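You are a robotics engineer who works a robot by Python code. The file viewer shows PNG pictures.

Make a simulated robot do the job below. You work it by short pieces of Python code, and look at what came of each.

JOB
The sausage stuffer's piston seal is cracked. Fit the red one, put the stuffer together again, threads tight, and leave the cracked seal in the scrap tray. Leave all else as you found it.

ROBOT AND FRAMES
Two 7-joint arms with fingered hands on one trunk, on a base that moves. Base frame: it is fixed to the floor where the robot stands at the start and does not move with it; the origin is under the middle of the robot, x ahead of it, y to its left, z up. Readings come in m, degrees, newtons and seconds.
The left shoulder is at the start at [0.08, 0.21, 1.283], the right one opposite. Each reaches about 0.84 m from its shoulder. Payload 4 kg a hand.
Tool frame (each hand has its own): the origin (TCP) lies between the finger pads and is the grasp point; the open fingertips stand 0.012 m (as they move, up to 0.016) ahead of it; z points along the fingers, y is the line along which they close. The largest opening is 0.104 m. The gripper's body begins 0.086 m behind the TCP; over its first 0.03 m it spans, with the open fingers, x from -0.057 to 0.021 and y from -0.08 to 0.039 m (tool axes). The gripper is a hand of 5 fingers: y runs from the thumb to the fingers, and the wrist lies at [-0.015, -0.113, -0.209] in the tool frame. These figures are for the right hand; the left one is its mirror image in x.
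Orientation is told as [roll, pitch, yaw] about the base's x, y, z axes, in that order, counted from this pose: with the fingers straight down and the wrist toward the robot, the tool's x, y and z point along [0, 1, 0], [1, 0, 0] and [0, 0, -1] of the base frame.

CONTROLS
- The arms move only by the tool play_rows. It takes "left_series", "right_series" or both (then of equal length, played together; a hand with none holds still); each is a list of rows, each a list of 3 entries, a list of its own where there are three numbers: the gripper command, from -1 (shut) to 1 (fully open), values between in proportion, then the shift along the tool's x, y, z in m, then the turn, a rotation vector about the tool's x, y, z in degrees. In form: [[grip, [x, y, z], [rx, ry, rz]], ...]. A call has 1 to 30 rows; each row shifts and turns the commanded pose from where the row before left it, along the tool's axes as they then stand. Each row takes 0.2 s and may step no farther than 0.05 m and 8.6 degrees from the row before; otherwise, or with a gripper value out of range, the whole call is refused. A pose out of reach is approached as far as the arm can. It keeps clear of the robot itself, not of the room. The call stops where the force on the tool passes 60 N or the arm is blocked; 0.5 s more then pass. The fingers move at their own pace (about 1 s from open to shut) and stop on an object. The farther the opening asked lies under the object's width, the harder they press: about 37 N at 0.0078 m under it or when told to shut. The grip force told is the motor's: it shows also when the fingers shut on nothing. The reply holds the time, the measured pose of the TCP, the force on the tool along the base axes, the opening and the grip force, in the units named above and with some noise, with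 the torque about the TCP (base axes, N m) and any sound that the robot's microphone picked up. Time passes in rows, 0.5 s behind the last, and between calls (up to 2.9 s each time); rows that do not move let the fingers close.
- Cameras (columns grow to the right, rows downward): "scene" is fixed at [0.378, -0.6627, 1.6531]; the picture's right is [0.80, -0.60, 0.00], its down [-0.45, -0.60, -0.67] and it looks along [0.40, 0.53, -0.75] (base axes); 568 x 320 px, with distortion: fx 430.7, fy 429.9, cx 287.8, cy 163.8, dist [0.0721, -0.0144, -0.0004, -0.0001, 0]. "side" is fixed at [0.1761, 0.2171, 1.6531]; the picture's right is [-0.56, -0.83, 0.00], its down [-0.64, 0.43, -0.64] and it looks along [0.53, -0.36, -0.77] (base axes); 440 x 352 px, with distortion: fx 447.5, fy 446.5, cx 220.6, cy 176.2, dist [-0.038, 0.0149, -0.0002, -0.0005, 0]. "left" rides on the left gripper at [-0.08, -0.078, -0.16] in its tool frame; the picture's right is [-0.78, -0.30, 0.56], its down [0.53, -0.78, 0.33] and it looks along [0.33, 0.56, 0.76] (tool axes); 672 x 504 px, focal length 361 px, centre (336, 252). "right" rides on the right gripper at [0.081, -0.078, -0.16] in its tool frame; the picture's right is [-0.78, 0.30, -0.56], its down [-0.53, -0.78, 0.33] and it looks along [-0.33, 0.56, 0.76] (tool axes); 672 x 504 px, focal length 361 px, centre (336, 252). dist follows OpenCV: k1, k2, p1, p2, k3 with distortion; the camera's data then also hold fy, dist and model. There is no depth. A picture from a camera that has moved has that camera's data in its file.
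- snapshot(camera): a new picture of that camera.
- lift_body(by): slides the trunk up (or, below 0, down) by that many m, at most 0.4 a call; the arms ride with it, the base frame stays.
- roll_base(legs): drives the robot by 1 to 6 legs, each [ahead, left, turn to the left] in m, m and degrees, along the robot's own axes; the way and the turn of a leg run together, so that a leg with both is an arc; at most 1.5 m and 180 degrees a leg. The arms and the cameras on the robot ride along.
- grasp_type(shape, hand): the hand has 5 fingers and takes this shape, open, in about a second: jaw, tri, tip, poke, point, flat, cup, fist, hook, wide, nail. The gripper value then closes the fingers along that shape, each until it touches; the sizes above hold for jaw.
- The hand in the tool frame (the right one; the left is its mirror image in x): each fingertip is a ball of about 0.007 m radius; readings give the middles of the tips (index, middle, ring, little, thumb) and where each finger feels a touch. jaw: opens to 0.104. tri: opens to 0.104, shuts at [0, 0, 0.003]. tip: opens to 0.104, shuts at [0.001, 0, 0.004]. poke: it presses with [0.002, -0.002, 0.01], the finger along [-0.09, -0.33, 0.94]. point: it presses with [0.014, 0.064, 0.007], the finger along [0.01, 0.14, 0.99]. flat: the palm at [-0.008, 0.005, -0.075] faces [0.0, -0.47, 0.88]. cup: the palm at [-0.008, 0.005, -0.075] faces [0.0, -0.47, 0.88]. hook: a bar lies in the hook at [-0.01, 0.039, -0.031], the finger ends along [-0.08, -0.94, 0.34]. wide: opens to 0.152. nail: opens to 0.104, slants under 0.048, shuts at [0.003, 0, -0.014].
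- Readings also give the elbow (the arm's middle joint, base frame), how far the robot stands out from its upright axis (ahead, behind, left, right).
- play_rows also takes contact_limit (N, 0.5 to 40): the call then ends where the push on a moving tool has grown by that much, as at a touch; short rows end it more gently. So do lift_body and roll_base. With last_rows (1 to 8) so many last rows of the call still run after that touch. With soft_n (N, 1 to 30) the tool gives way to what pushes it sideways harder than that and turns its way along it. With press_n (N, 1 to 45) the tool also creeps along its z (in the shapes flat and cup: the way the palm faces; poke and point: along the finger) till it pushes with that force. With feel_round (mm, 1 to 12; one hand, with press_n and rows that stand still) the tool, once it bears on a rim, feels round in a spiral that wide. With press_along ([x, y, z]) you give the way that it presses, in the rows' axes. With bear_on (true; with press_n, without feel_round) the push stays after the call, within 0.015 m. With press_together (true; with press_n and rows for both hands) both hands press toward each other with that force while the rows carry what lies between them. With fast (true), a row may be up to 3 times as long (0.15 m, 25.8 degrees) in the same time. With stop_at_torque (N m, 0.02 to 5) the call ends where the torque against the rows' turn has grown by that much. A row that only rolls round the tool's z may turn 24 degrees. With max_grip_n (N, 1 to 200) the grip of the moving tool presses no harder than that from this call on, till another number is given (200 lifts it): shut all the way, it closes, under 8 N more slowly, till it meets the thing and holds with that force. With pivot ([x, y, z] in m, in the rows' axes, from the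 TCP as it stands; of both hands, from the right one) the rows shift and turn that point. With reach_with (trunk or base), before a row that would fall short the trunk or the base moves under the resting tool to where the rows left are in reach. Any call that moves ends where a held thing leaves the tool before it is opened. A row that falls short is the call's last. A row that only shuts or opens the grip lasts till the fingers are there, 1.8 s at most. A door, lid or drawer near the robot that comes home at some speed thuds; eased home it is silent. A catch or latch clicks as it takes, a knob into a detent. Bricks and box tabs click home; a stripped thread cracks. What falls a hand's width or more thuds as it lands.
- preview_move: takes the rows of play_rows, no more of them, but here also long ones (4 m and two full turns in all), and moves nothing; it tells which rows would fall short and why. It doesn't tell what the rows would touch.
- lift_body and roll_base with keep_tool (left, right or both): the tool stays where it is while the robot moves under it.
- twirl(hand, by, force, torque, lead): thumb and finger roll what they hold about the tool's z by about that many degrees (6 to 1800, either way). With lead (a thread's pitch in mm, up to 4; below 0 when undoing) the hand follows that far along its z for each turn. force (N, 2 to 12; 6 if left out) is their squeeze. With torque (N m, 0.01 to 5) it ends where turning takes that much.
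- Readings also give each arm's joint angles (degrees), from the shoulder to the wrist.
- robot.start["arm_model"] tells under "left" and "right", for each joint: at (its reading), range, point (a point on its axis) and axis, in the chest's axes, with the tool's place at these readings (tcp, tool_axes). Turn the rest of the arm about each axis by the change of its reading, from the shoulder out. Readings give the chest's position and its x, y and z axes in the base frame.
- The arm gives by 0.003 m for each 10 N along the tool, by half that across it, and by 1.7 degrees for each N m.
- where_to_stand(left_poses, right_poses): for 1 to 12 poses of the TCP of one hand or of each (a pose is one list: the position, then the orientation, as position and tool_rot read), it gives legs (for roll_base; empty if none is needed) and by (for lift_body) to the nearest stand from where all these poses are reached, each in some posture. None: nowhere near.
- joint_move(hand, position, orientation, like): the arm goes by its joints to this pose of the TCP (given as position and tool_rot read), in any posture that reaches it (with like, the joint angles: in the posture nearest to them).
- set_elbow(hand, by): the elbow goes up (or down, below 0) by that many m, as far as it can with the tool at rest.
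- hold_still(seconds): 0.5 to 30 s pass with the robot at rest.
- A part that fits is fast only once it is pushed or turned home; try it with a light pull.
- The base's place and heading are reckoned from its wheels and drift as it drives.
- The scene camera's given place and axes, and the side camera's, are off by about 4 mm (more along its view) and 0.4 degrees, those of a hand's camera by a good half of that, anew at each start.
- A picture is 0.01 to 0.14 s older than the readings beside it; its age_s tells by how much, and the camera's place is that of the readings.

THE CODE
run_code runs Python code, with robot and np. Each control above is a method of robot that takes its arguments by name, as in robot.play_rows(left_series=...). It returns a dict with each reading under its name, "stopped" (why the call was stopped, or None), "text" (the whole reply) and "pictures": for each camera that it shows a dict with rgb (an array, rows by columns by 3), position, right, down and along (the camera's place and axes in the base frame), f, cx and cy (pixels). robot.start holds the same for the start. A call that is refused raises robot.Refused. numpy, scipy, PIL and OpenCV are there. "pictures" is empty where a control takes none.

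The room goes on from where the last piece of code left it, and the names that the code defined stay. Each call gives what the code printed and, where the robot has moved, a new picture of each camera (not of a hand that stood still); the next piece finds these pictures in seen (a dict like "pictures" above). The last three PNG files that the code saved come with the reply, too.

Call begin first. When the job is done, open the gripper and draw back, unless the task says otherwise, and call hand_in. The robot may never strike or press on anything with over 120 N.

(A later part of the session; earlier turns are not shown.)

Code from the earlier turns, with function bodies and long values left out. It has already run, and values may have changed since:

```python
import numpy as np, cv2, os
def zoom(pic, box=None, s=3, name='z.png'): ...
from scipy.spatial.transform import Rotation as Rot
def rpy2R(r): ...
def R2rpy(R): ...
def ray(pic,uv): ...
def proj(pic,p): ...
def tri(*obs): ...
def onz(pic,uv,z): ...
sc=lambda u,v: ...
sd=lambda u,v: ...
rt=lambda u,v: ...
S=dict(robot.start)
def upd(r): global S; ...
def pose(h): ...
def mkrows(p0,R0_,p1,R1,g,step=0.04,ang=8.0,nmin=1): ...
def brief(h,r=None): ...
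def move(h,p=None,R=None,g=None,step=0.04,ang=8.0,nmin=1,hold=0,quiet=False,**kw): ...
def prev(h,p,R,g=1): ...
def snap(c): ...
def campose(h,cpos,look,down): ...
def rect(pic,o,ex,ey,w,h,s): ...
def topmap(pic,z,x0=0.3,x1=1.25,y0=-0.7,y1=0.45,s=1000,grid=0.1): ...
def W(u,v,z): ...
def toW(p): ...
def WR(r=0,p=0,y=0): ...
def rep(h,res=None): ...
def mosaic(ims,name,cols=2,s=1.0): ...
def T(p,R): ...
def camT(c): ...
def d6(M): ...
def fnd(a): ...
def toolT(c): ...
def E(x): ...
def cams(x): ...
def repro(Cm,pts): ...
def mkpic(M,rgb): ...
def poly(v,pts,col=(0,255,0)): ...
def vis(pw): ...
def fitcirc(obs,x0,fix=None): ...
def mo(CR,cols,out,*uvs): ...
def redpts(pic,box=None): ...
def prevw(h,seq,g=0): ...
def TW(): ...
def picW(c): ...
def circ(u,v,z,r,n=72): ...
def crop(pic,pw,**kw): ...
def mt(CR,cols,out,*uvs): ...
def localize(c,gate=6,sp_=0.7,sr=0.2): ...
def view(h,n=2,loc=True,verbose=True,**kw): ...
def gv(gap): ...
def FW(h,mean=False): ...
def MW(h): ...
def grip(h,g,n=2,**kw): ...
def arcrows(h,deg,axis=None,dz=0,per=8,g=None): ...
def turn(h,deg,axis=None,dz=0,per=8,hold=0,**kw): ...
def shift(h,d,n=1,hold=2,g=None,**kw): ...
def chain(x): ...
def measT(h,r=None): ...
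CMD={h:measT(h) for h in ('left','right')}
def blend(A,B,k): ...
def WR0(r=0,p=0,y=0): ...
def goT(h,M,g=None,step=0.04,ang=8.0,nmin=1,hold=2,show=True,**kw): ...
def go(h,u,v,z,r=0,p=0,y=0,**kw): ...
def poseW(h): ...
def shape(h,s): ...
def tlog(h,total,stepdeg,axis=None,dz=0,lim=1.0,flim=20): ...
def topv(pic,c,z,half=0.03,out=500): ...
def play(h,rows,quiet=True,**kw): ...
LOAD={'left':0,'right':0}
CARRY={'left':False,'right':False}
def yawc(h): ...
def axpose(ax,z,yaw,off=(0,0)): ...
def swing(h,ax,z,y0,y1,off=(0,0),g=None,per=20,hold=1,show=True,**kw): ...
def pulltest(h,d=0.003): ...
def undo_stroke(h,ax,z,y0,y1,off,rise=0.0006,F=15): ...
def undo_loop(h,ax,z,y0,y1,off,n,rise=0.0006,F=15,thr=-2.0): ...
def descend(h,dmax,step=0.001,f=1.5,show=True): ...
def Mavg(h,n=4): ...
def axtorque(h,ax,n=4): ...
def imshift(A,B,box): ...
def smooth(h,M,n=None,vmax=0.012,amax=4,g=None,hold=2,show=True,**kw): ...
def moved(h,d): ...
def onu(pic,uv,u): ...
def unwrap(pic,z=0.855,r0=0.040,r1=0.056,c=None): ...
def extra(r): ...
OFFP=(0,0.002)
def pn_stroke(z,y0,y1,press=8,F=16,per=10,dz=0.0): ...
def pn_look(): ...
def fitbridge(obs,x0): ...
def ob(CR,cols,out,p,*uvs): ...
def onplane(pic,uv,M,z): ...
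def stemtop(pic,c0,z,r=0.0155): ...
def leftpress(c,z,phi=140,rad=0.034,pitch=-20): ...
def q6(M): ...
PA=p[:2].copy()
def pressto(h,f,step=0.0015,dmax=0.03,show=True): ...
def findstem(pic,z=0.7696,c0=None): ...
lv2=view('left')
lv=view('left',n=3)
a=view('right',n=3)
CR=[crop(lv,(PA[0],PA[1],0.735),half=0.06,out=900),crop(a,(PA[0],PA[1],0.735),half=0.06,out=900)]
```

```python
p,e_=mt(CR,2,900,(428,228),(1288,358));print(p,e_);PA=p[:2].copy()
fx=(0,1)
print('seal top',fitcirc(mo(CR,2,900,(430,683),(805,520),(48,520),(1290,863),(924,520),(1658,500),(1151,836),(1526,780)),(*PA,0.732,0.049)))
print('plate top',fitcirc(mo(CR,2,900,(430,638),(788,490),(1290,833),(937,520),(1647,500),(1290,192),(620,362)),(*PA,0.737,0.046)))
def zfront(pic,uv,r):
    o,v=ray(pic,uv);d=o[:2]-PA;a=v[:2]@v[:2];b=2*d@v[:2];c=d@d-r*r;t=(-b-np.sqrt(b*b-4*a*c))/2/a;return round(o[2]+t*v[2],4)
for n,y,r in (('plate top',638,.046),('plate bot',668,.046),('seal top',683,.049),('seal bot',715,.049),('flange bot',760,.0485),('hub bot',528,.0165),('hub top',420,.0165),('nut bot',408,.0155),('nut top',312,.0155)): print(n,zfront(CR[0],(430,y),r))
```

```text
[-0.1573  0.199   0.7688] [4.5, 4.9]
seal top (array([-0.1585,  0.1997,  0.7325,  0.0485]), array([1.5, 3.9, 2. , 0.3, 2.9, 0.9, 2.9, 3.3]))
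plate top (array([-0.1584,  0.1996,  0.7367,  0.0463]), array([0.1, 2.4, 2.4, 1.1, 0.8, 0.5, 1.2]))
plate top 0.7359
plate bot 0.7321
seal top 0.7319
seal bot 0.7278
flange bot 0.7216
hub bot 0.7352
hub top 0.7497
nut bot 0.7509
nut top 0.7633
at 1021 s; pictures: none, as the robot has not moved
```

```python
PA=np.array([-0.158,0.1995])
def sidepose(c,phi=107,back=0.0,roll=0.0,tilt=0.0):
    f=np.radians(phi);z=np.array([-np.cos(f),-np.sin(f),0]);x=np.array([0,0,-1.]);R=np.stack([x,np.cross(z,x),z],1)
    R=R@Rot.from_euler('y',tilt,degrees=True).as_matrix()@Rot.from_euler('z',roll,degrees=True).as_matrix()
    return T(np.array(c)-back*R[:,2],R)
HC=np.array([-0.17,0.14,0.85])
goT('left',leftpress(PA,0.86,rad=0.09),show=False)
def prevT(h,Ms,g=0):
    A=CMD[h];rows=[];idx=[]
    for M in Ms:
        rows+=mkrows(A[:3,3],A[:3,:3],M[:3,3],M[:3,:3],g,0.1,25);idx.append(len(rows));A=M
    r=robot.preview_move(**{h+'_series':rows});print(idx,r['text'].split('\n')[0])
for phi in (107,120):
    M=sidepose(HC,phi);print('wrist',(M@[0.015,-0.113,-0.209,1]).round(3))
    prevT('left',[sidepose(HC+[0,0,0.02],phi,0.12),M])
shape('left','wide');print(S['left_fingertips'],S['left_finger_gap'])
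for g in (0.55,0.3,0.2):
    play('left',[[g,[0,0,0],[0,0,0]]]*2);print(g,S['left_fingertips'],S['left_finger_gap'])
```

```text
wrist [-0.339  0.307  0.835  1.   ]
[4, 6] every row is in reach
wrist [-0.372  0.264  0.835  1.   ]
[5, 7] every row is in reach
[[-0.0055, 0.0824, -0.0135], [0.0102, 0.0759, -0.0095], [0.028, 0.073, -0.0113], [0.0467, 0.0675, -0.0274], [-0.0006, -0.0815, -0.0114]] 0.1262
0.55 [[-0.0063, 0.0662, -0.0012], [0.0108, 0.0665, 0.0001], [0.0265, 0.0671, -0.0045], [0.0434, 0.0633, -0.0236], [-0.0003, -0.0667, -0.0028]] 0.1166
0.3 [[-0.0052, 0.0558, 0.0042], [0.0118, 0.0564, 0.0041], [0.0271, 0.0564, 0.0004], [0.0429, 0.0559, -0.0173], [0.0002, -0.0569, 0.0024]] 0.0968
0.2 [[-0.0049, 0.0499, 0.0047], [0.0117, 0.0514, 0.0044], [0.0271, 0.0543, -0.0009], [0.0435, 0.0516, -0.0154], [-0.0005, -0.0479, 0.0041]] 0.0899
at 1027 s; pictures: scene, left, side
```

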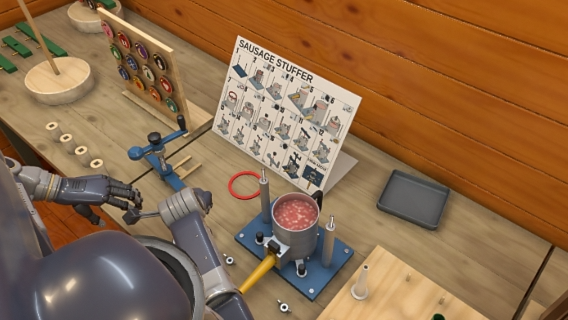

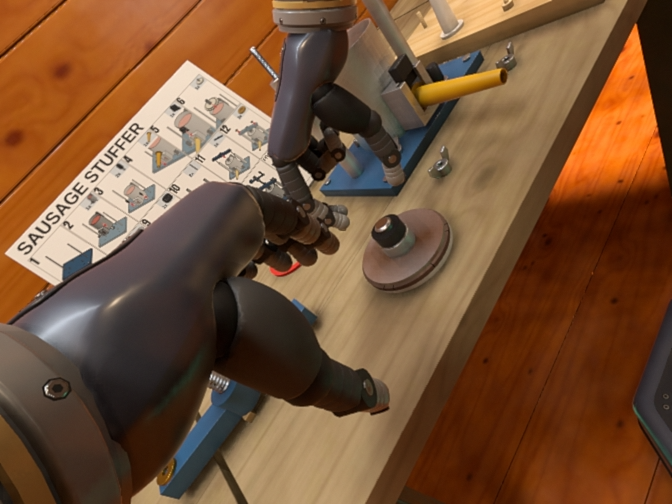

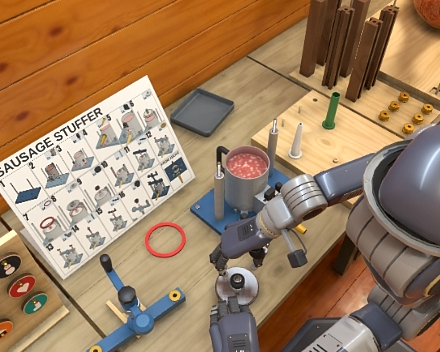

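```python
PHI=115
GC=np.array([-0.0025,-0.0005,0.0033])
def sidegrip(c,back=0.0):
    M=sidepose(c,PHI,back,roll=-2.7);M[:3,3]-=M[:3,:3]@GC;return M
goT('left',sidegrip(HC+[0,0,0.01],0.165),g=0.6);print(toW(S['left_elbow']))
goT('right',axpose(PA,0.7615,50,OFFP),step=0.01,contact_limit=5,g=gv(0.048))
play('right',[[-1,[0,0,0],[0,0,0]]]*3,max_grip_n=14);print(S['right_fingertips'])
LOAD['right']=2.4;CARRY['right']=True
smooth('right',moved('right',[0,0,0.02]),vmax=0.005)
smooth('right',axpose(HC,HC[2]+0.037,15,OFFP),vmax=0.02,amax=6)
lv=view('left',n=2);a=view('right',n=2)
CR=[crop(lv,HC+[0,0,0.012],half=0.07,out=800),crop(a,HC+[0,0,0.012],half=0.07,out=800)]
for c in CR: poly(c,circ(HC[0],HC[1],HC[2]+0.0075,0.049))
mosaic(CR,'a.png',2)
```

```text
left t 1030.6 W [-0.2405  0.2918  0.8576] rpy [-90.1   2.7  24.7] F [-0.5 -0.2  0.3] M [0. 0. 0.] gap 0.1221 gf 0.1 stop None
[-0.4427  0.1702  0.9929]
right t 1032.8 W [-0.1597  0.1986  0.7598] rpy [ 0.2  0.2 50. ] F [ 0.7 -0.1  0.1] M [-0.02  0.   -0.02] gap 0.0462 gf 0.0 stop None
[[0.0091, 0.0184, 0.0038], [-0.0079, 0.0188, 0.0035], [-0.0246, -0.0057, -0.0648], [-0.036, -0.0069, -0.0686], [0.0005, -0.0199, 0.0028]]
right t 1036.9 W [-0.1602  0.1975  0.7801] rpy [-0.3  0.3 50. ] F [ 0.8 -0.1 -2.4] M [-0.03 -0.03  0.04] gap 0.0212 gf 14.3 stop None
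   >> right_touch: [[0.0069, 0.0143, 0.0048], [-0.0077, 0.0158, 0.0031], -, -, [-0.0011, -0.015, 0.0026]]
right t 1039.5 W [-0.1724  0.1404  0.8872] rpy [ 0.2  0.  15.2] F [ 0.   0.2 -1.6] M [-0.   -0.02  0.04] gap 0.0211 gf 13.8 stop None
   >> right_touch: [[0.0067, 0.0138, 0.0041], [-0.0077, 0.0149, 0.0036], -, -, [-0.002, -0.0132, 0.0041]]
  loc left n 111 tool W [-0.2409  0.2913  0.8573] rpy [-89.93   2.63  24.77] corr mm [-0.2 -0.  -0.3]
  loc right n 155 tool W [-0.1704  0.1393  0.8866] rpy [ 0.24  0.01 15.13] corr mm [ 1.1 -0.6 -0.2]
at 1040 s; pictures: scene, right, left, side, a.png
```

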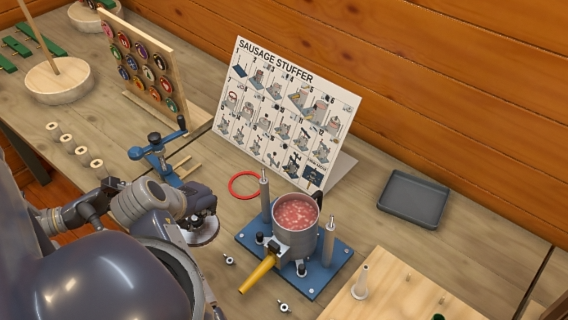

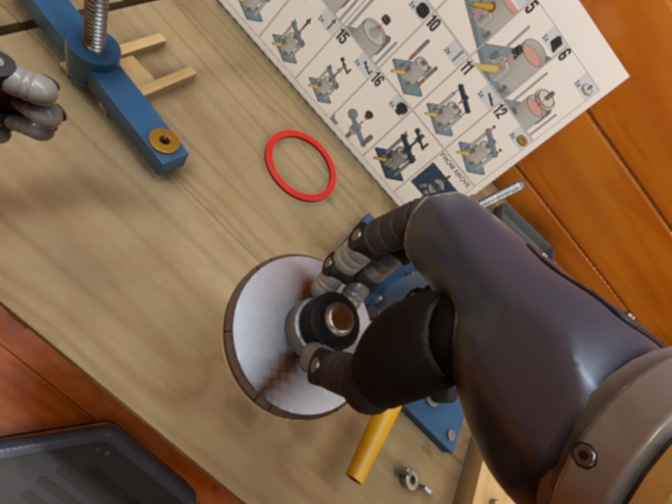

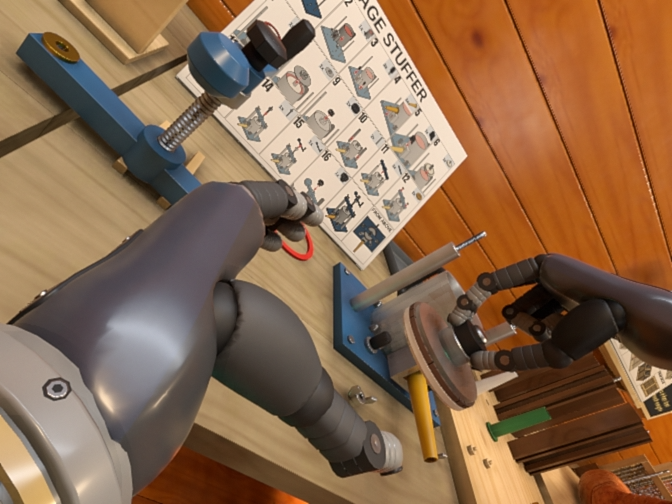

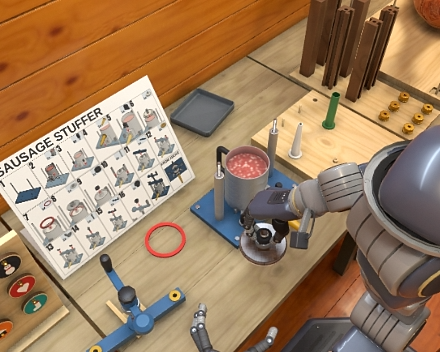

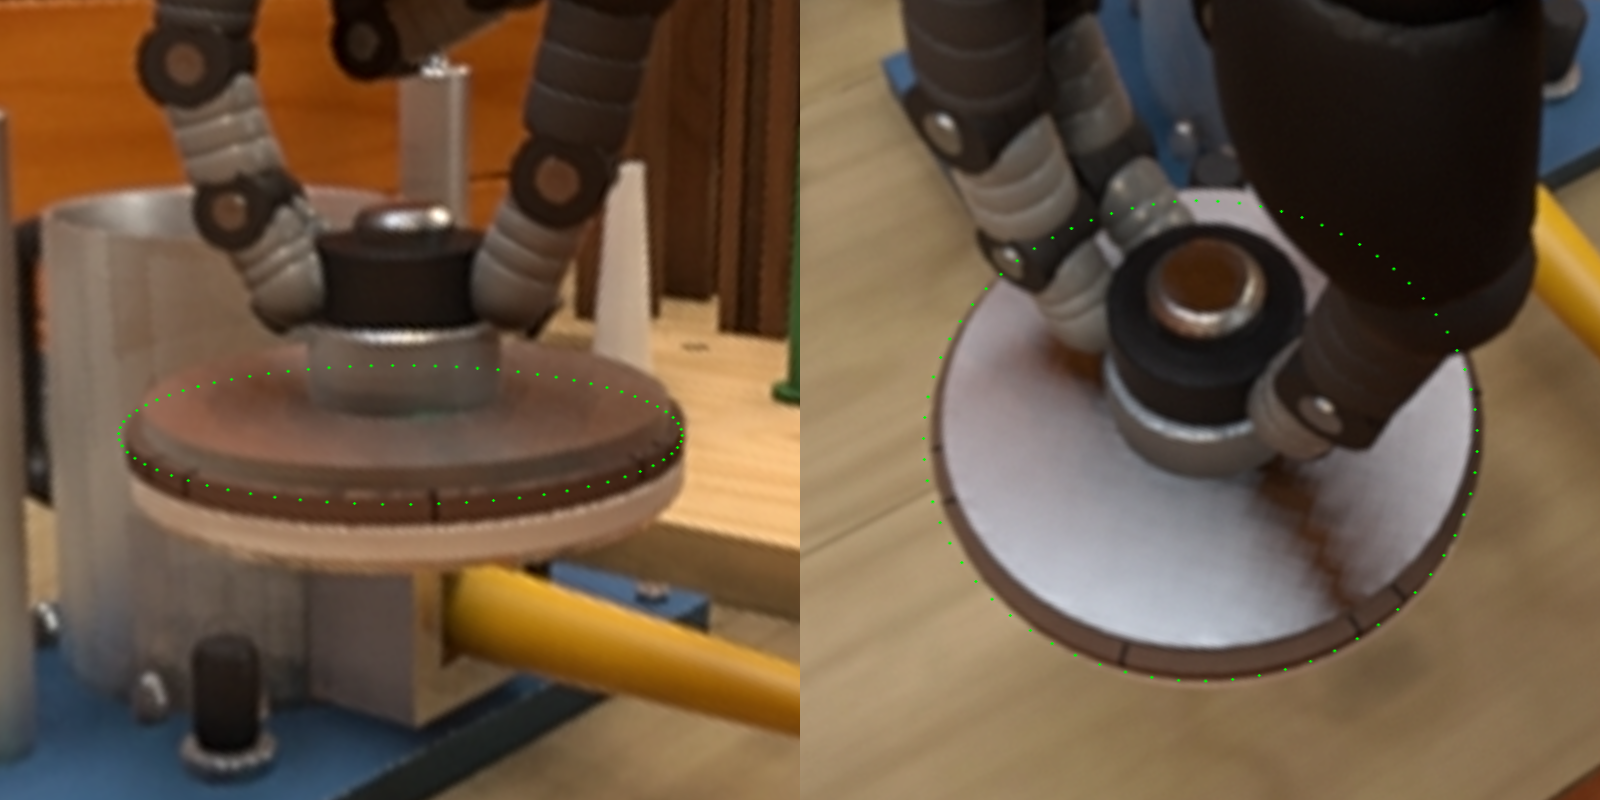

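```python
import inspect
print(GC,PHI)
a=view('left');b=view('right')
mosaic([a,b,snap('scene'),snap('side')],'a.png',2)
```

```text
[-0.0025 -0.0005  0.0033] 115
  loc left n 118 tool W [-0.241   0.2914  0.8571] rpy [-89.94   2.61  24.75] corr mm [-0.3  0.2 -0.4]
  loc right n 152 tool W [-0.1704  0.1394  0.8865] rpy [ 0.22 -0.01 15.11] corr mm [ 1.1 -0.5 -0.3]
at 1040 s; pictures: a.png
```

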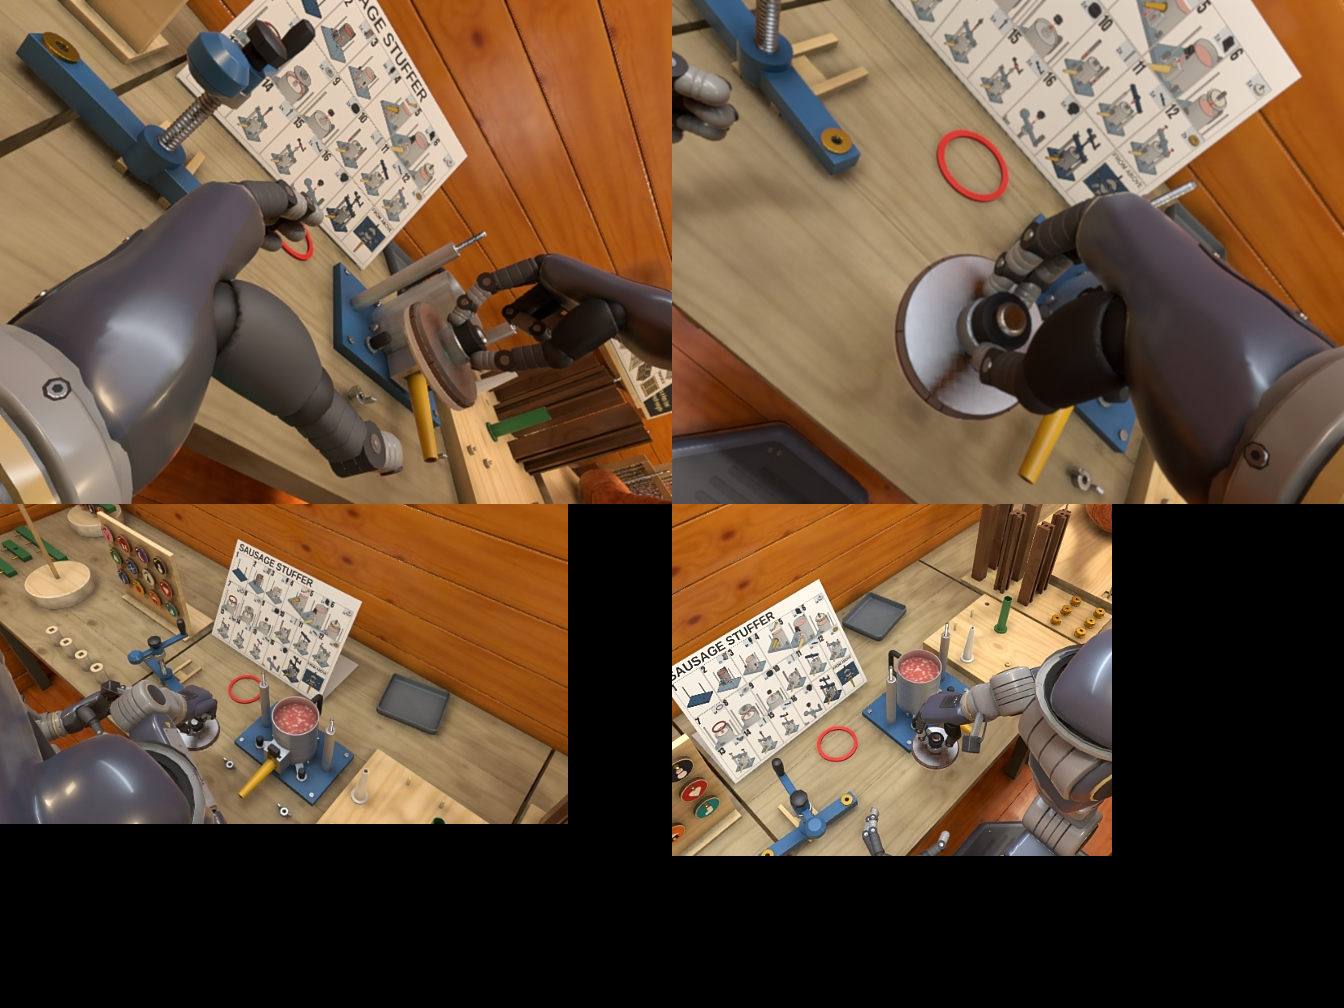

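```python
def tipsW(h): return np.array([toW(np.array(p)) for p in S[h+'_fingertips']])
smooth('left',sidegrip(HC+[0,0,0.0005],0.04),vmax=0.025)
print(S['left_fingertips']);print(tipsW('left').round(4))
a=view('left');b=view('right')
dr=[circ(HC[0],HC[1],HC[2]-0.0037,0.0485),circ(HC[0],HC[1],HC[2]+0.0037,0.0485)]
mosaic([crop(a,HC,half=0.085,out=600,draw=dr),crop(b,HC,half=0.085,out=600,draw=dr),crop(a,HC,half=0.085,out=600),crop(picW(snap('side')),HC,half=0.12,out=600)],'a.png',2)
```

```text
left t 1041.6 W [-0.1876  0.179   0.8478] rpy [-90.    2.4  24.7] F [-0.1  1.   0.2] M [ 0.02 -0.01 -0.01] gap 0.1221 gf 0.1 stop None
   >> right_touch: [[0.0072, 0.0144, 0.0045], [-0.0062, 0.0154, 0.0043], -, -, [-0.0028, -0.0145, 0.0026]]
[[-0.0064, 0.0685, -0.0038], [0.0117, 0.0676, -0.0015], [0.0269, 0.0695, -0.0041], [0.0428, 0.0644, -0.0242], [-0.0002, -0.0683, -0.0036]]
[[-0.6526  0.4303 -0.0038]
 [-0.6351  0.4256 -0.0015]
 [-0.6199  0.4243 -0.0041]
 [-0.6054  0.416  -0.0242]
 [-0.675   0.2952 -0.0036]]
  loc left n 136 tool W [-0.1878  0.1788  0.8484] rpy [-89.96   2.54  24.71] corr mm [0.3 0.  0.3]
  loc right n 171 tool W [-0.1706  0.1395  0.8867] rpy [ 0.23 -0.03 15.12] corr mm [ 1.1 -0.3 -0.2]
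at 1042 s; pictures: scene, left, side, a.png
```

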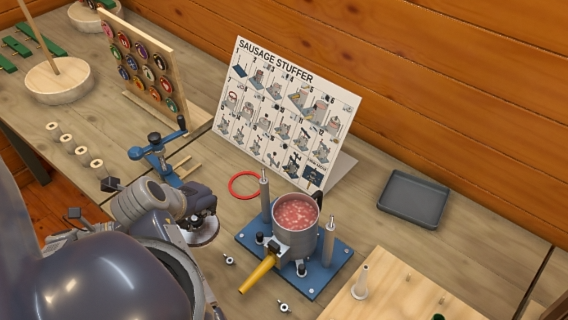

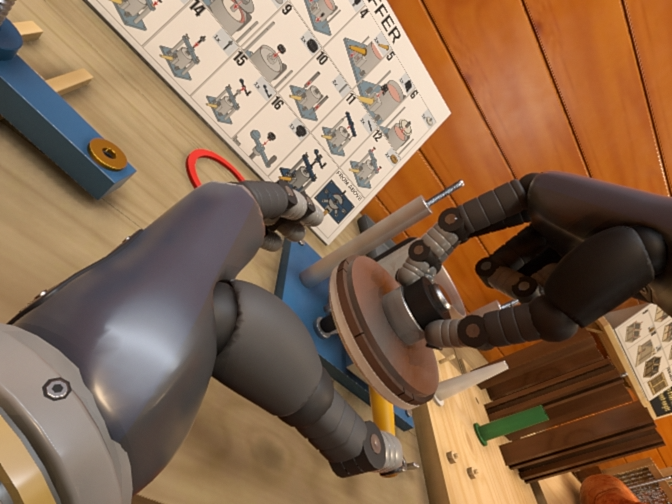

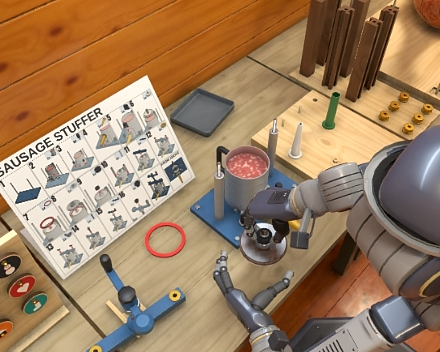

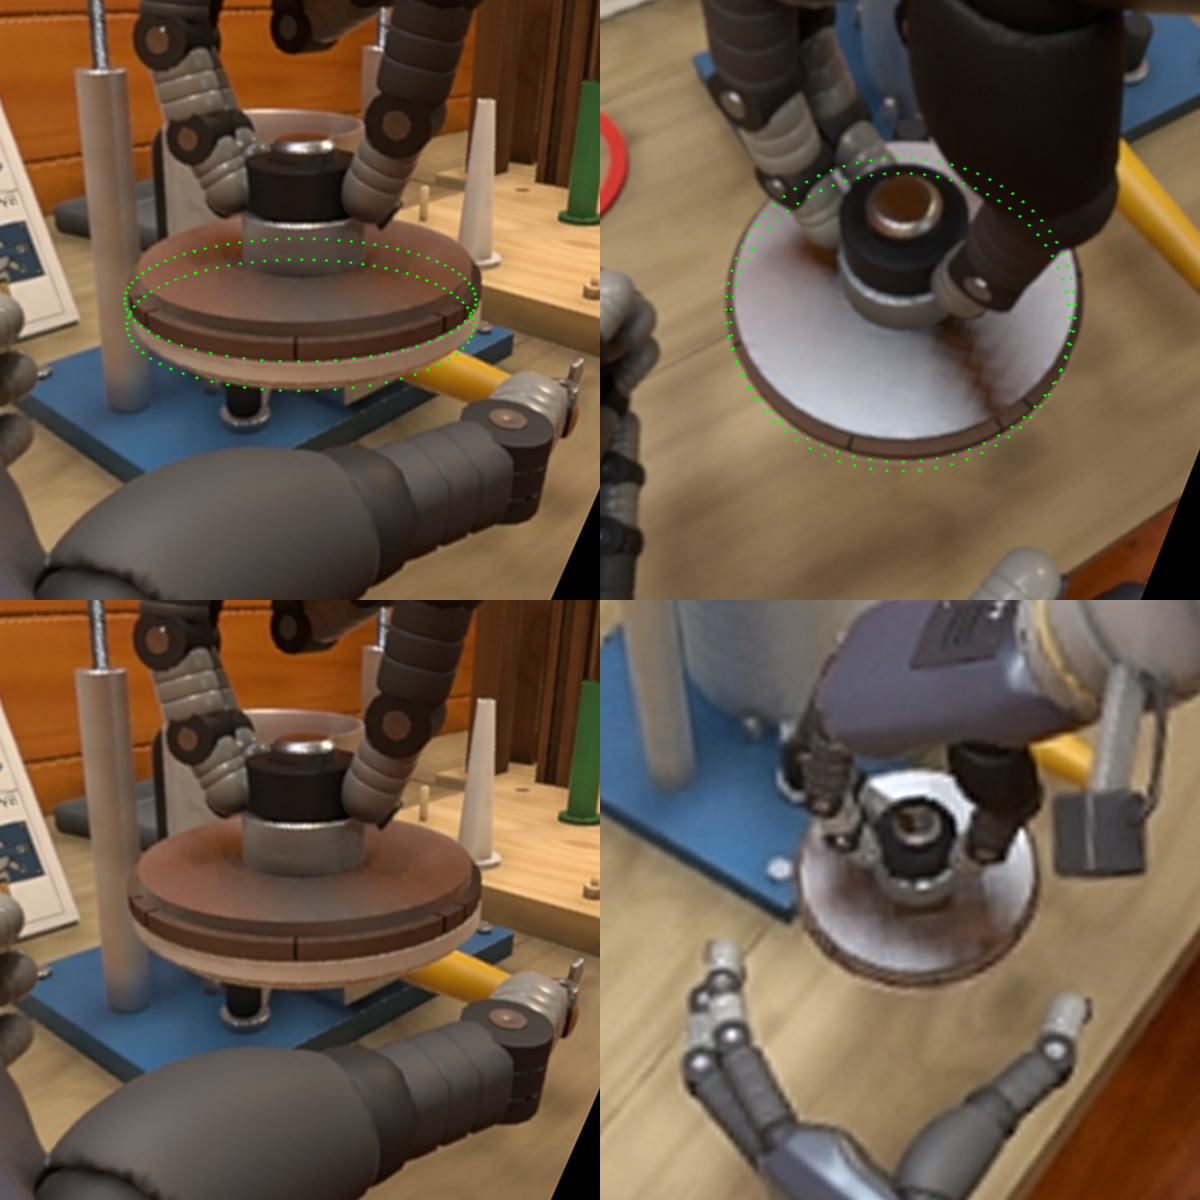

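```python
HC=np.array([-0.1708,0.1395,0.8508])
smooth('left',sidegrip(HC,0.0),vmax=0.015)
def tipsW(h):
    M=measT(h);return np.array([M[:3,3]+M[:3,:3]@np.array(p) for p in S[h+'_fingertips']])
r=play('left',[[0.38,[0,0,0],[0,0,0]]]*3,max_grip_n=8);rep('left',r)
print(S['left_fingertips']);print(tipsW('left').round(4),S['left_touch'] if 'left_touch' in S else None)
a=view('left');b=view('right')
mosaic([crop(a,HC,half=0.075,out=600),crop(b,HC,half=0.085,out=600),crop(picW(snap('scene')),HC,half=0.1,out=600),crop(picW(snap('side')),HC,half=0.1,out=600)],'a.png',2)
```

```text
left t 1043.1 W [-0.1723  0.1414  0.8467] rpy [-90.    2.7  25.2] F [-0.5 -0.9  0.2] M [0.02 0.01 0.03] gap 0.1221 gf 0.0 stop None
   >> right_touch: [[0.0073, 0.0141, 0.004], [-0.0074, 0.0146, 0.0035], -, -, [-0.0023, -0.0138, 0.0026]]
left t 1044.5 W [-0.1724  0.1416  0.8467] rpy [-90.    2.7  25.2] F [ 0.6 -0.6  0. ] M [0.01 0.01 0.01] gap 0.0974 gf 0.1 stop None
   >> right_touch: [[0.0071, 0.0135, 0.004], [-0.0071, 0.0142, 0.0036], -, -, [-0.0019, -0.0155, 0.0034]]
[[-0.0058, 0.0594, 0.0028], [0.011, 0.0603, 0.003], [0.0263, 0.0595, 0.0006], [0.0423, 0.0571, -0.0185], [0.0009, -0.0586, 0.0007]]
[[-0.1172  0.1644  0.8497]
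 [-0.1171  0.1643  0.8329]
 [-0.1195  0.1658  0.8176]
 [-0.1304  0.1818  0.8018]
 [-0.2251  0.116   0.8486]] [[-0.0138, 0.0635, 0.0019], None, None, None, None]
  loc left n 139 tool W [-0.172   0.1412  0.848 ] rpy [-89.94   2.66  25.22] corr mm [ 0.1  0.6 -0. ]
  loc right n 151 tool W [-0.1706  0.1393  0.8863] rpy [ 0.22 -0.03 15.11] corr mm [ 1.1 -0.3 -0.5]
at 1046 s; pictures: scene, left, side, a.png
```

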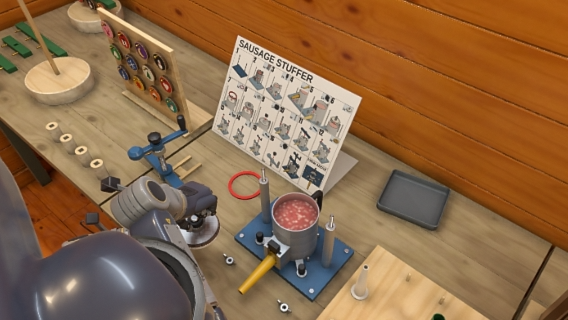

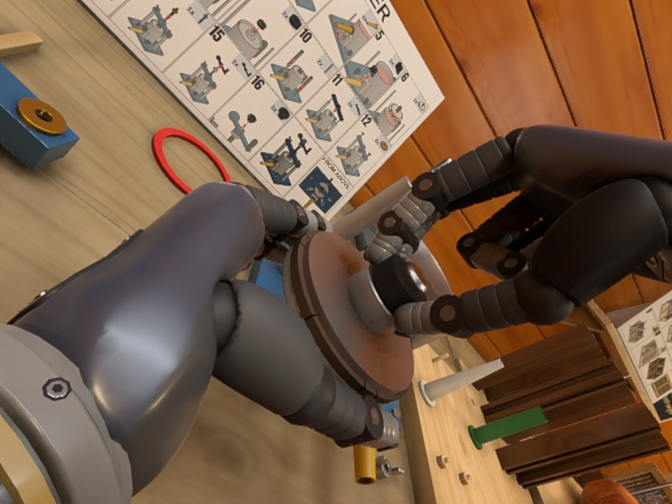

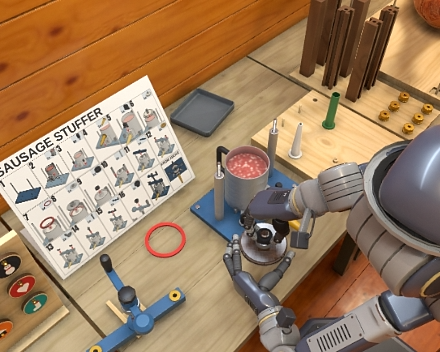

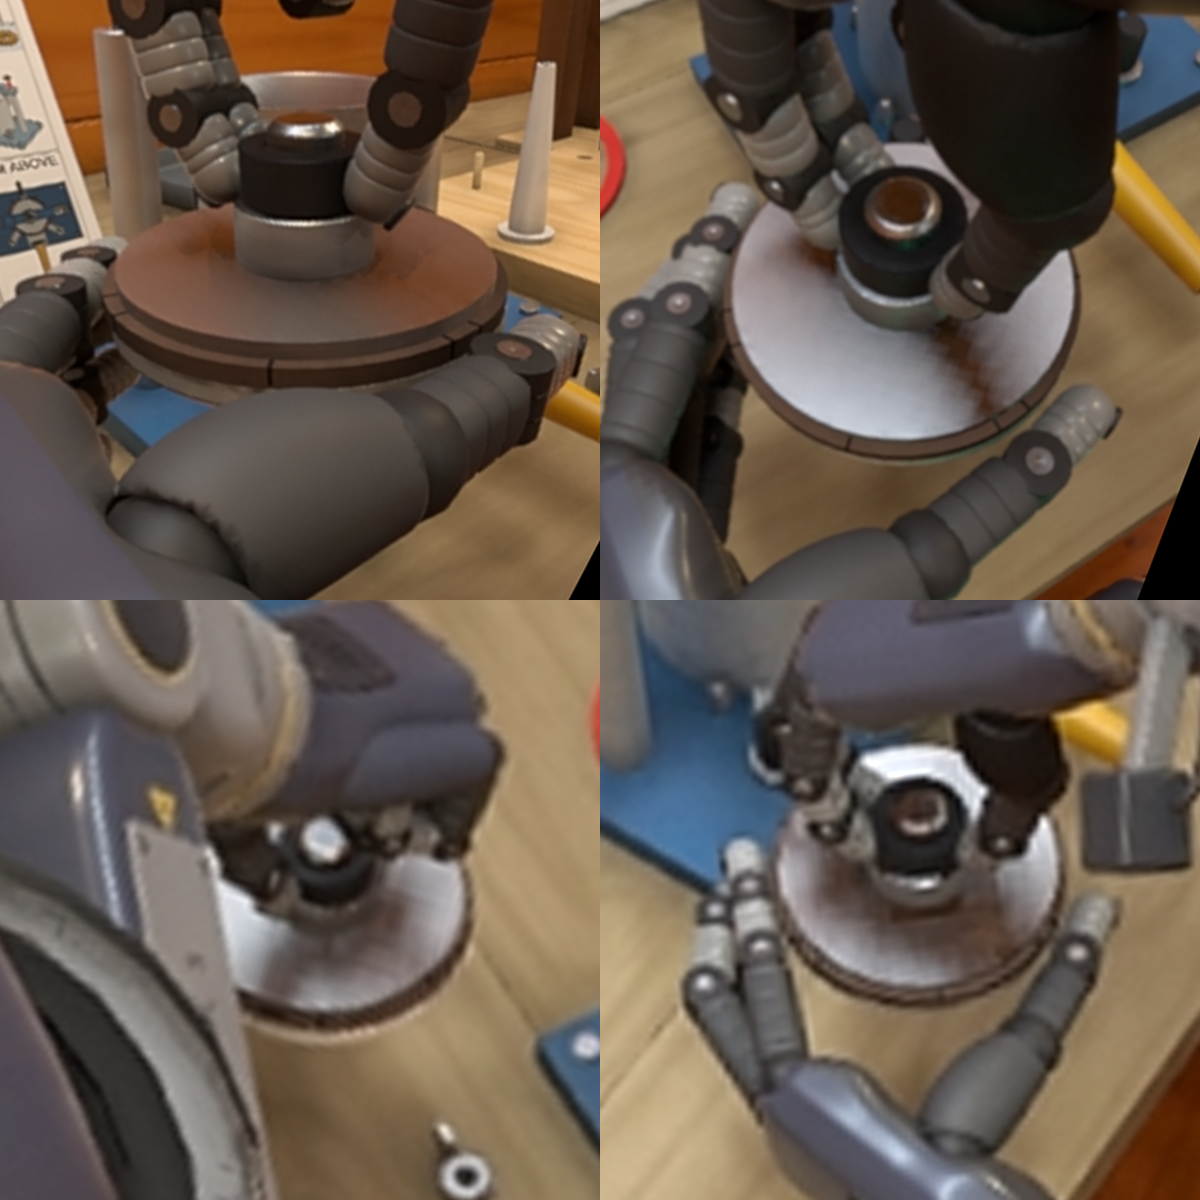

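```python
QUIETL=False
shift('left',[0,0,0.0007],hold=1)
r=play('left',[[0.15,[0,0,0],[0,0,0]]]*4,max_grip_n=10);rep('left',r);rep('right')
print(S['left_fingertips']);print(tipsW('left').round(4))
a=view('left',n=1);b=view('right',n=1)
mosaic([crop(a,HC,half=0.075,out=600),crop(b,HC,half=0.085,out=600)],'a.png',2)
```

```text
left t 1048.4 W [-0.1729  0.1425  0.8497] rpy [-90.    2.7  25.2] F [0.  0.  0.2] M [-0.03  0.02 -0.01] gap 0.0978 gf 0.0 stop None
   >> right_touch: [[0.0071, 0.013, 0.0038], [-0.0073, 0.0135, 0.0047], -, -, [-0.0021, -0.0152, 0.0034]]
left t 1049.7 W [-0.173   0.142   0.8492] rpy [-89.8   2.6  25. ] F [-2.1  0.3 -0.3] M [ 0.01 -0.03 -0.01] gap 0.0922 gf 10.2 stop None
   >> left_touch: [[-0.0076, 0.0444, -0.0148], -, -, -, [-0.0008, -0.0471, 0.0005]]
   >> right_touch: [[0.0069, 0.0138, 0.0041], [-0.0071, 0.0151, 0.0032], -, -, [-0.0018, -0.015, 0.0032]]
right t 1049.7 W [-0.1721  0.1401  0.8875] rpy [ 0.2 -0.1 15.2] F [ 3.  -0.4 -2.8] M [ 0.02 -0.02 -0.01] gap 0.0205 gf 14.4 stop None
[[-0.0057, 0.0563, 0.0047], [0.011, 0.0511, 0.0043], [0.0273, 0.0512, -0.0005], [0.0427, 0.0504, -0.0157], [0.0011, -0.0522, 0.003]]
[[-0.1198  0.1616  0.8523]
 [-0.1254  0.1595  0.8359]
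 [-0.128   0.1637  0.8196]
 [-0.1358  0.1769  0.8043]
 [-0.219   0.1173  0.8505]]
  loc left n 132 tool W [-0.1724  0.1417  0.8498] rpy [-89.93   2.73  25.11] corr mm [ 0.3  0.2 -0.3]
  loc right n 163 tool W [-0.1701  0.1393  0.8871] rpy [ 0.25 -0.09 15.12] corr mm [ 1.  -0.4  0.1]
at 1050 s; pictures: scene, left, side, a.png
```

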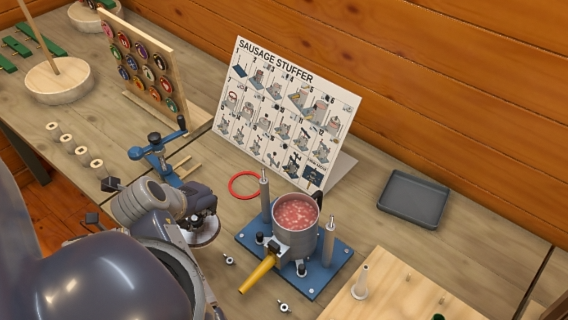

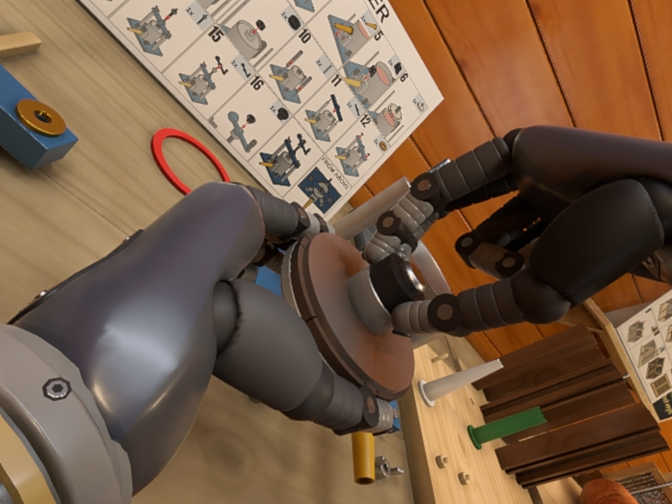

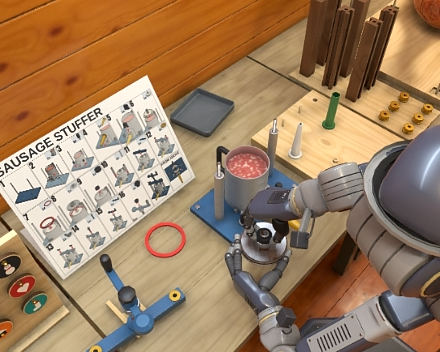

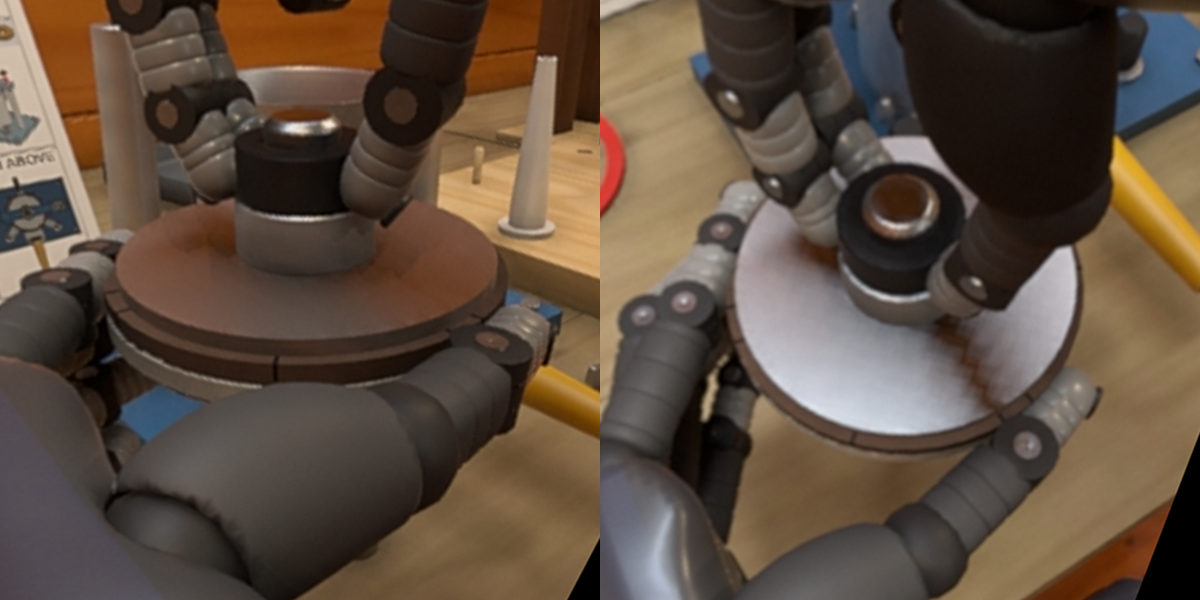

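```python
r=play('left',[[0.1,[0,0,0],[0,0,0]]]*1,max_grip_n=22);rep('left',r);rep('right')
rows=[[-1,[0,0,0],[0,0,0]]]+arcrows('right',60,(HC[0]+0.0005,HC[1]),per=12)
r=play('right',rows,max_grip_n=36,stop_at_torque=0.62);rep('right',r);rep('left')
print(r['text'].split('\n')[0])
r=play('right',[[-1,[0,0,0],[0,0,0]]],max_grip_n=14);rep('right',r)
r=play('left',[[0.1,[0,0,0],[0,0,0]]]*1,max_grip_n=10);rep('left',r)
a=view('left',n=1);b=view('right',n=1)
mosaic([crop(a,HC,half=0.075,out=600),crop(b,HC,half=0.085,out=600)],'a.png',2)
```

```text
left t 1050.4 W [-0.1724  0.141   0.8492] rpy [-90.    2.6  24.9] F [-5.1 -1.9 -0.5] M [-0.01 -0.03 -0.01] gap 0.0863 gf 19.7 stop None
   >> left_touch: [[-0.007, 0.0466, -0.0156], -, -, -, [-0.0002, -0.0434, 0.0025]]
   >> right_touch: [[0.007, 0.0135, 0.0045], [-0.0068, 0.0146, 0.004], -, -, [-0.0015, -0.014, 0.0028]]
right t 1050.4 W [-0.1709  0.1393  0.8871] rpy [ 0.4 -0.2 15.1] F [ 4.8  0.9 -2.6] M [ 0.02 -0.11  0.03] gap 0.0205 gf 14.4 stop None
right t 1052.1 W [-0.1724  0.1385  0.8896] rpy [ 0.2 -0.1 57.7] F [-0.5 -1.   1.6] M [ 0.    0.   -0.02] gap 0.0003 gf 22.3 stop stopped in row 6 (right hand): the held thing left the tool; the commanded pose is now the measured one
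   >> left_touch: [[-0.0048, 0.0526, 0.0019], [0.0078, 0.0458, 0.0126], -, -, [0.0011, -0.042, 0.0042]]
   >> stopped in row 6 (right hand): the held thing left the tool; the commanded pose is now the measured one
left t 1052.1 W [-0.1735  0.1429  0.8483] rpy [-89.8   2.7  25.1] F [ 0.6 -0.2  0.4] M [ 0.04  0.06 -0.01] gap 0.084 gf 13.3 stop stopped in row 6 (right hand): the held thing left the tool; the commanded pose is now the measured one
time_s: 1052.1
right t 1052.9 W [-0.1718  0.1385  0.8902] rpy [ 0.2  0.  57.6] F [-0.5 -0.1 -0.3] M [-0.   -0.01 -0.01] gap 0.0003 gf 16.5 stop None
   >> left_touch: [[-0.0046, 0.0507, 0.0031], [0.0072, 0.0493, 0.0119], -, -, [0.0009, -0.0424, 0.0026]]
left t 1053.6 W [-0.1718  0.1426  0.8499] rpy [-90.    2.7  25.2] F [ 0.3  0.3 -0.4] M [-0.01 -0.02  0.  ] gap 0.0851 gf 0.2 stop stopped in row 1 (left hand): the held thing left the tool; the commanded pose is now the measured one
   >> stopped in row 1 (left hand): the held thing left the tool; the commanded pose is now the measured one
  loc left n 141 tool W [-0.1715  0.1419  0.8499] rpy [-89.89   2.83  25.14] corr mm [ 0.3 -0.  -0.4]
  loc right n 136 tool W [-0.171   0.1386  0.8889] rpy [ 0.19  0.1  57.56] corr mm [ 0.4  0.6 -1. ]
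at 1054 s; pictures: scene, right, left, side, a.png
```

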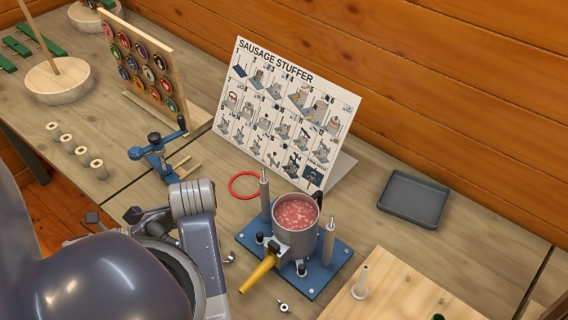

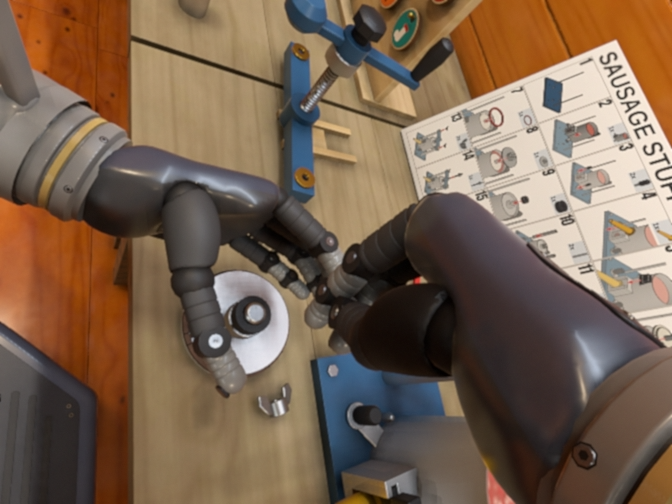

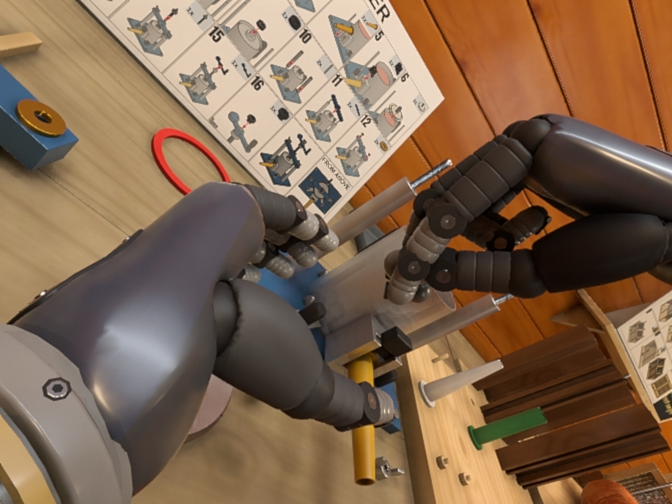

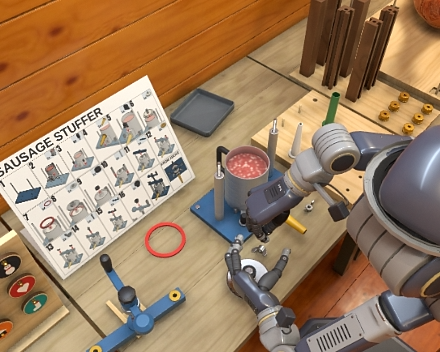

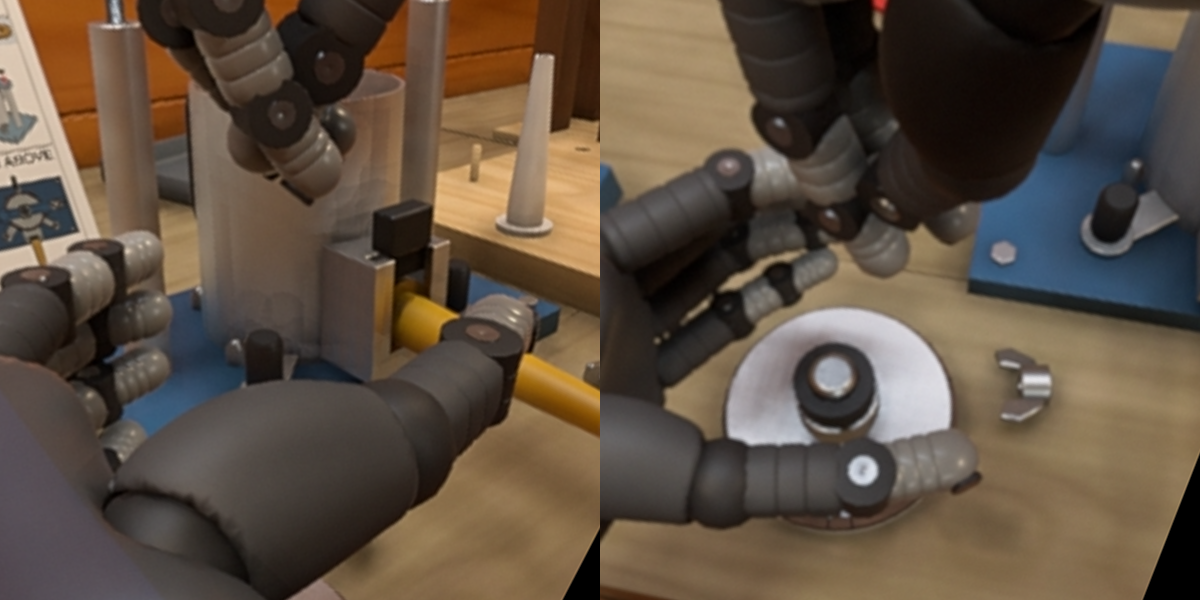

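```python
LOAD['right']=0;CARRY['right']=False;QUIETL=True
print(r['text'])
play('left',[[0.5,[0,0,0],[0,0,0]]]*2)
smooth('left',sidegrip(HC+[0,0,0.02],0.15),vmax=0.03)
play('right',[[gv(0.06),[0,0,0],[0,0,0]]]*2)
go('right',-0.165,0.13,0.87,0,0,10)
b=view('right',n=3)
mosaic([b,crop(b,(-0.17,0.14,0.74),half=0.09,out=672),crop(picW(snap('scene')),(-0.17,0.14,0.74),half=0.1,out=600),crop(picW(snap('side')),(-0.17,0.14,0.74),half=0.1,out=600)],'a.png',2)
```

```text
time_s: 1053.6
left_position: [0.5237, -0.1129, 0.8499]
left_tool_rot: [-90.0, 2.7, 37.2]
left_wrist_force: [0.2, 0.4, -0.4]
left_mean force: [-0.45, 0.55, -0.51]
left_moment: [-0.01, -0.02, 0.0]
left_finger_gap: 0.0851
left_gripper_force: 0.2
left_shape: wide
left_fingertips: [[-0.0058, 0.0488, 0.0039], [0.0111, 0.0493, 0.0034], [0.0277, 0.0493, 0.0], [0.041, 0.048, -0.015], [-0.0011, -0.0502, 0.0037]]
left_joint angles: [67.6, -30.5, -6.8, 76.0, 86.7, -86.2, -42.1]
left_elbow: [0.2285, -0.231, 1.0377]
right_position: [0.5248, -0.1169, 0.8901]
right_tool_rot: [0.2, 0.0, 69.6]
right_wrist_force: [-0.4, -0.1, 0.8]
right_mean force: [0.51, 0.37, -0.42]
right_moment: [-0.01, -0.02, 0.01]
right_finger_gap: 0.0003
right_gripper_force: 14.7
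right_shape: tri
right_fingertips: [[0.0081, -0.0004, 0.0018], [-0.0112, -0.0059, -0.0021], [-0.0249, -0.0035, -0.0661], [-0.0368, -0.0052, -0.0705], [0.0004, 0.011, -0.0026]]
right_joint angles: [6.4, 10.4, -59.7, 103.0, 10.6, -71.0, -1.9]
right_elbow: [0.3956, -0.4886, 0.9872]
left joints allow a turn about the tool's z of: [70.0, -20.0]
trunk travel left (down, up): [-0.658, 0.182]
robot x, y, heading: [0.2268, -0.2854, 11.8]
stands out: [0.39, 0.27, 0.311, 0.301]
chest position: [0.2295, -0.2873, 1.2831]
chest axes: [[0.9783, 0.2071, -0.0012], [-0.2071, 0.9783, -0.0001], [0.0011, 0.0003, 1.0]]
stopped in row 1 (left hand): the held thing left the tool; the commanded pose is now the measured one
left t 1056.8 W [-0.2347  0.2784  0.867 ] rpy [-90.1   2.7  25.2] F [ 1.1 -0.3 -0.3] M [-0.03 -0.    0.01] gap 0.1151 gf 0.1 stop None
right t 1059.9 W [-0.1644  0.1298  0.8673] rpy [ 0.  -0.2  9.9] F [-0.4  0.1  0. ] M [0.02 0.01 0.03] gap 0.0582 gf 0.2 stop None
  loc right n 137 tool W [-0.1626  0.1293  0.8682] rpy [ 0.06 -0.15  9.94] corr mm [ 1.3 -0.8  0.1]
at 1060 s; pictures: scene, right, left, side, a.png
```

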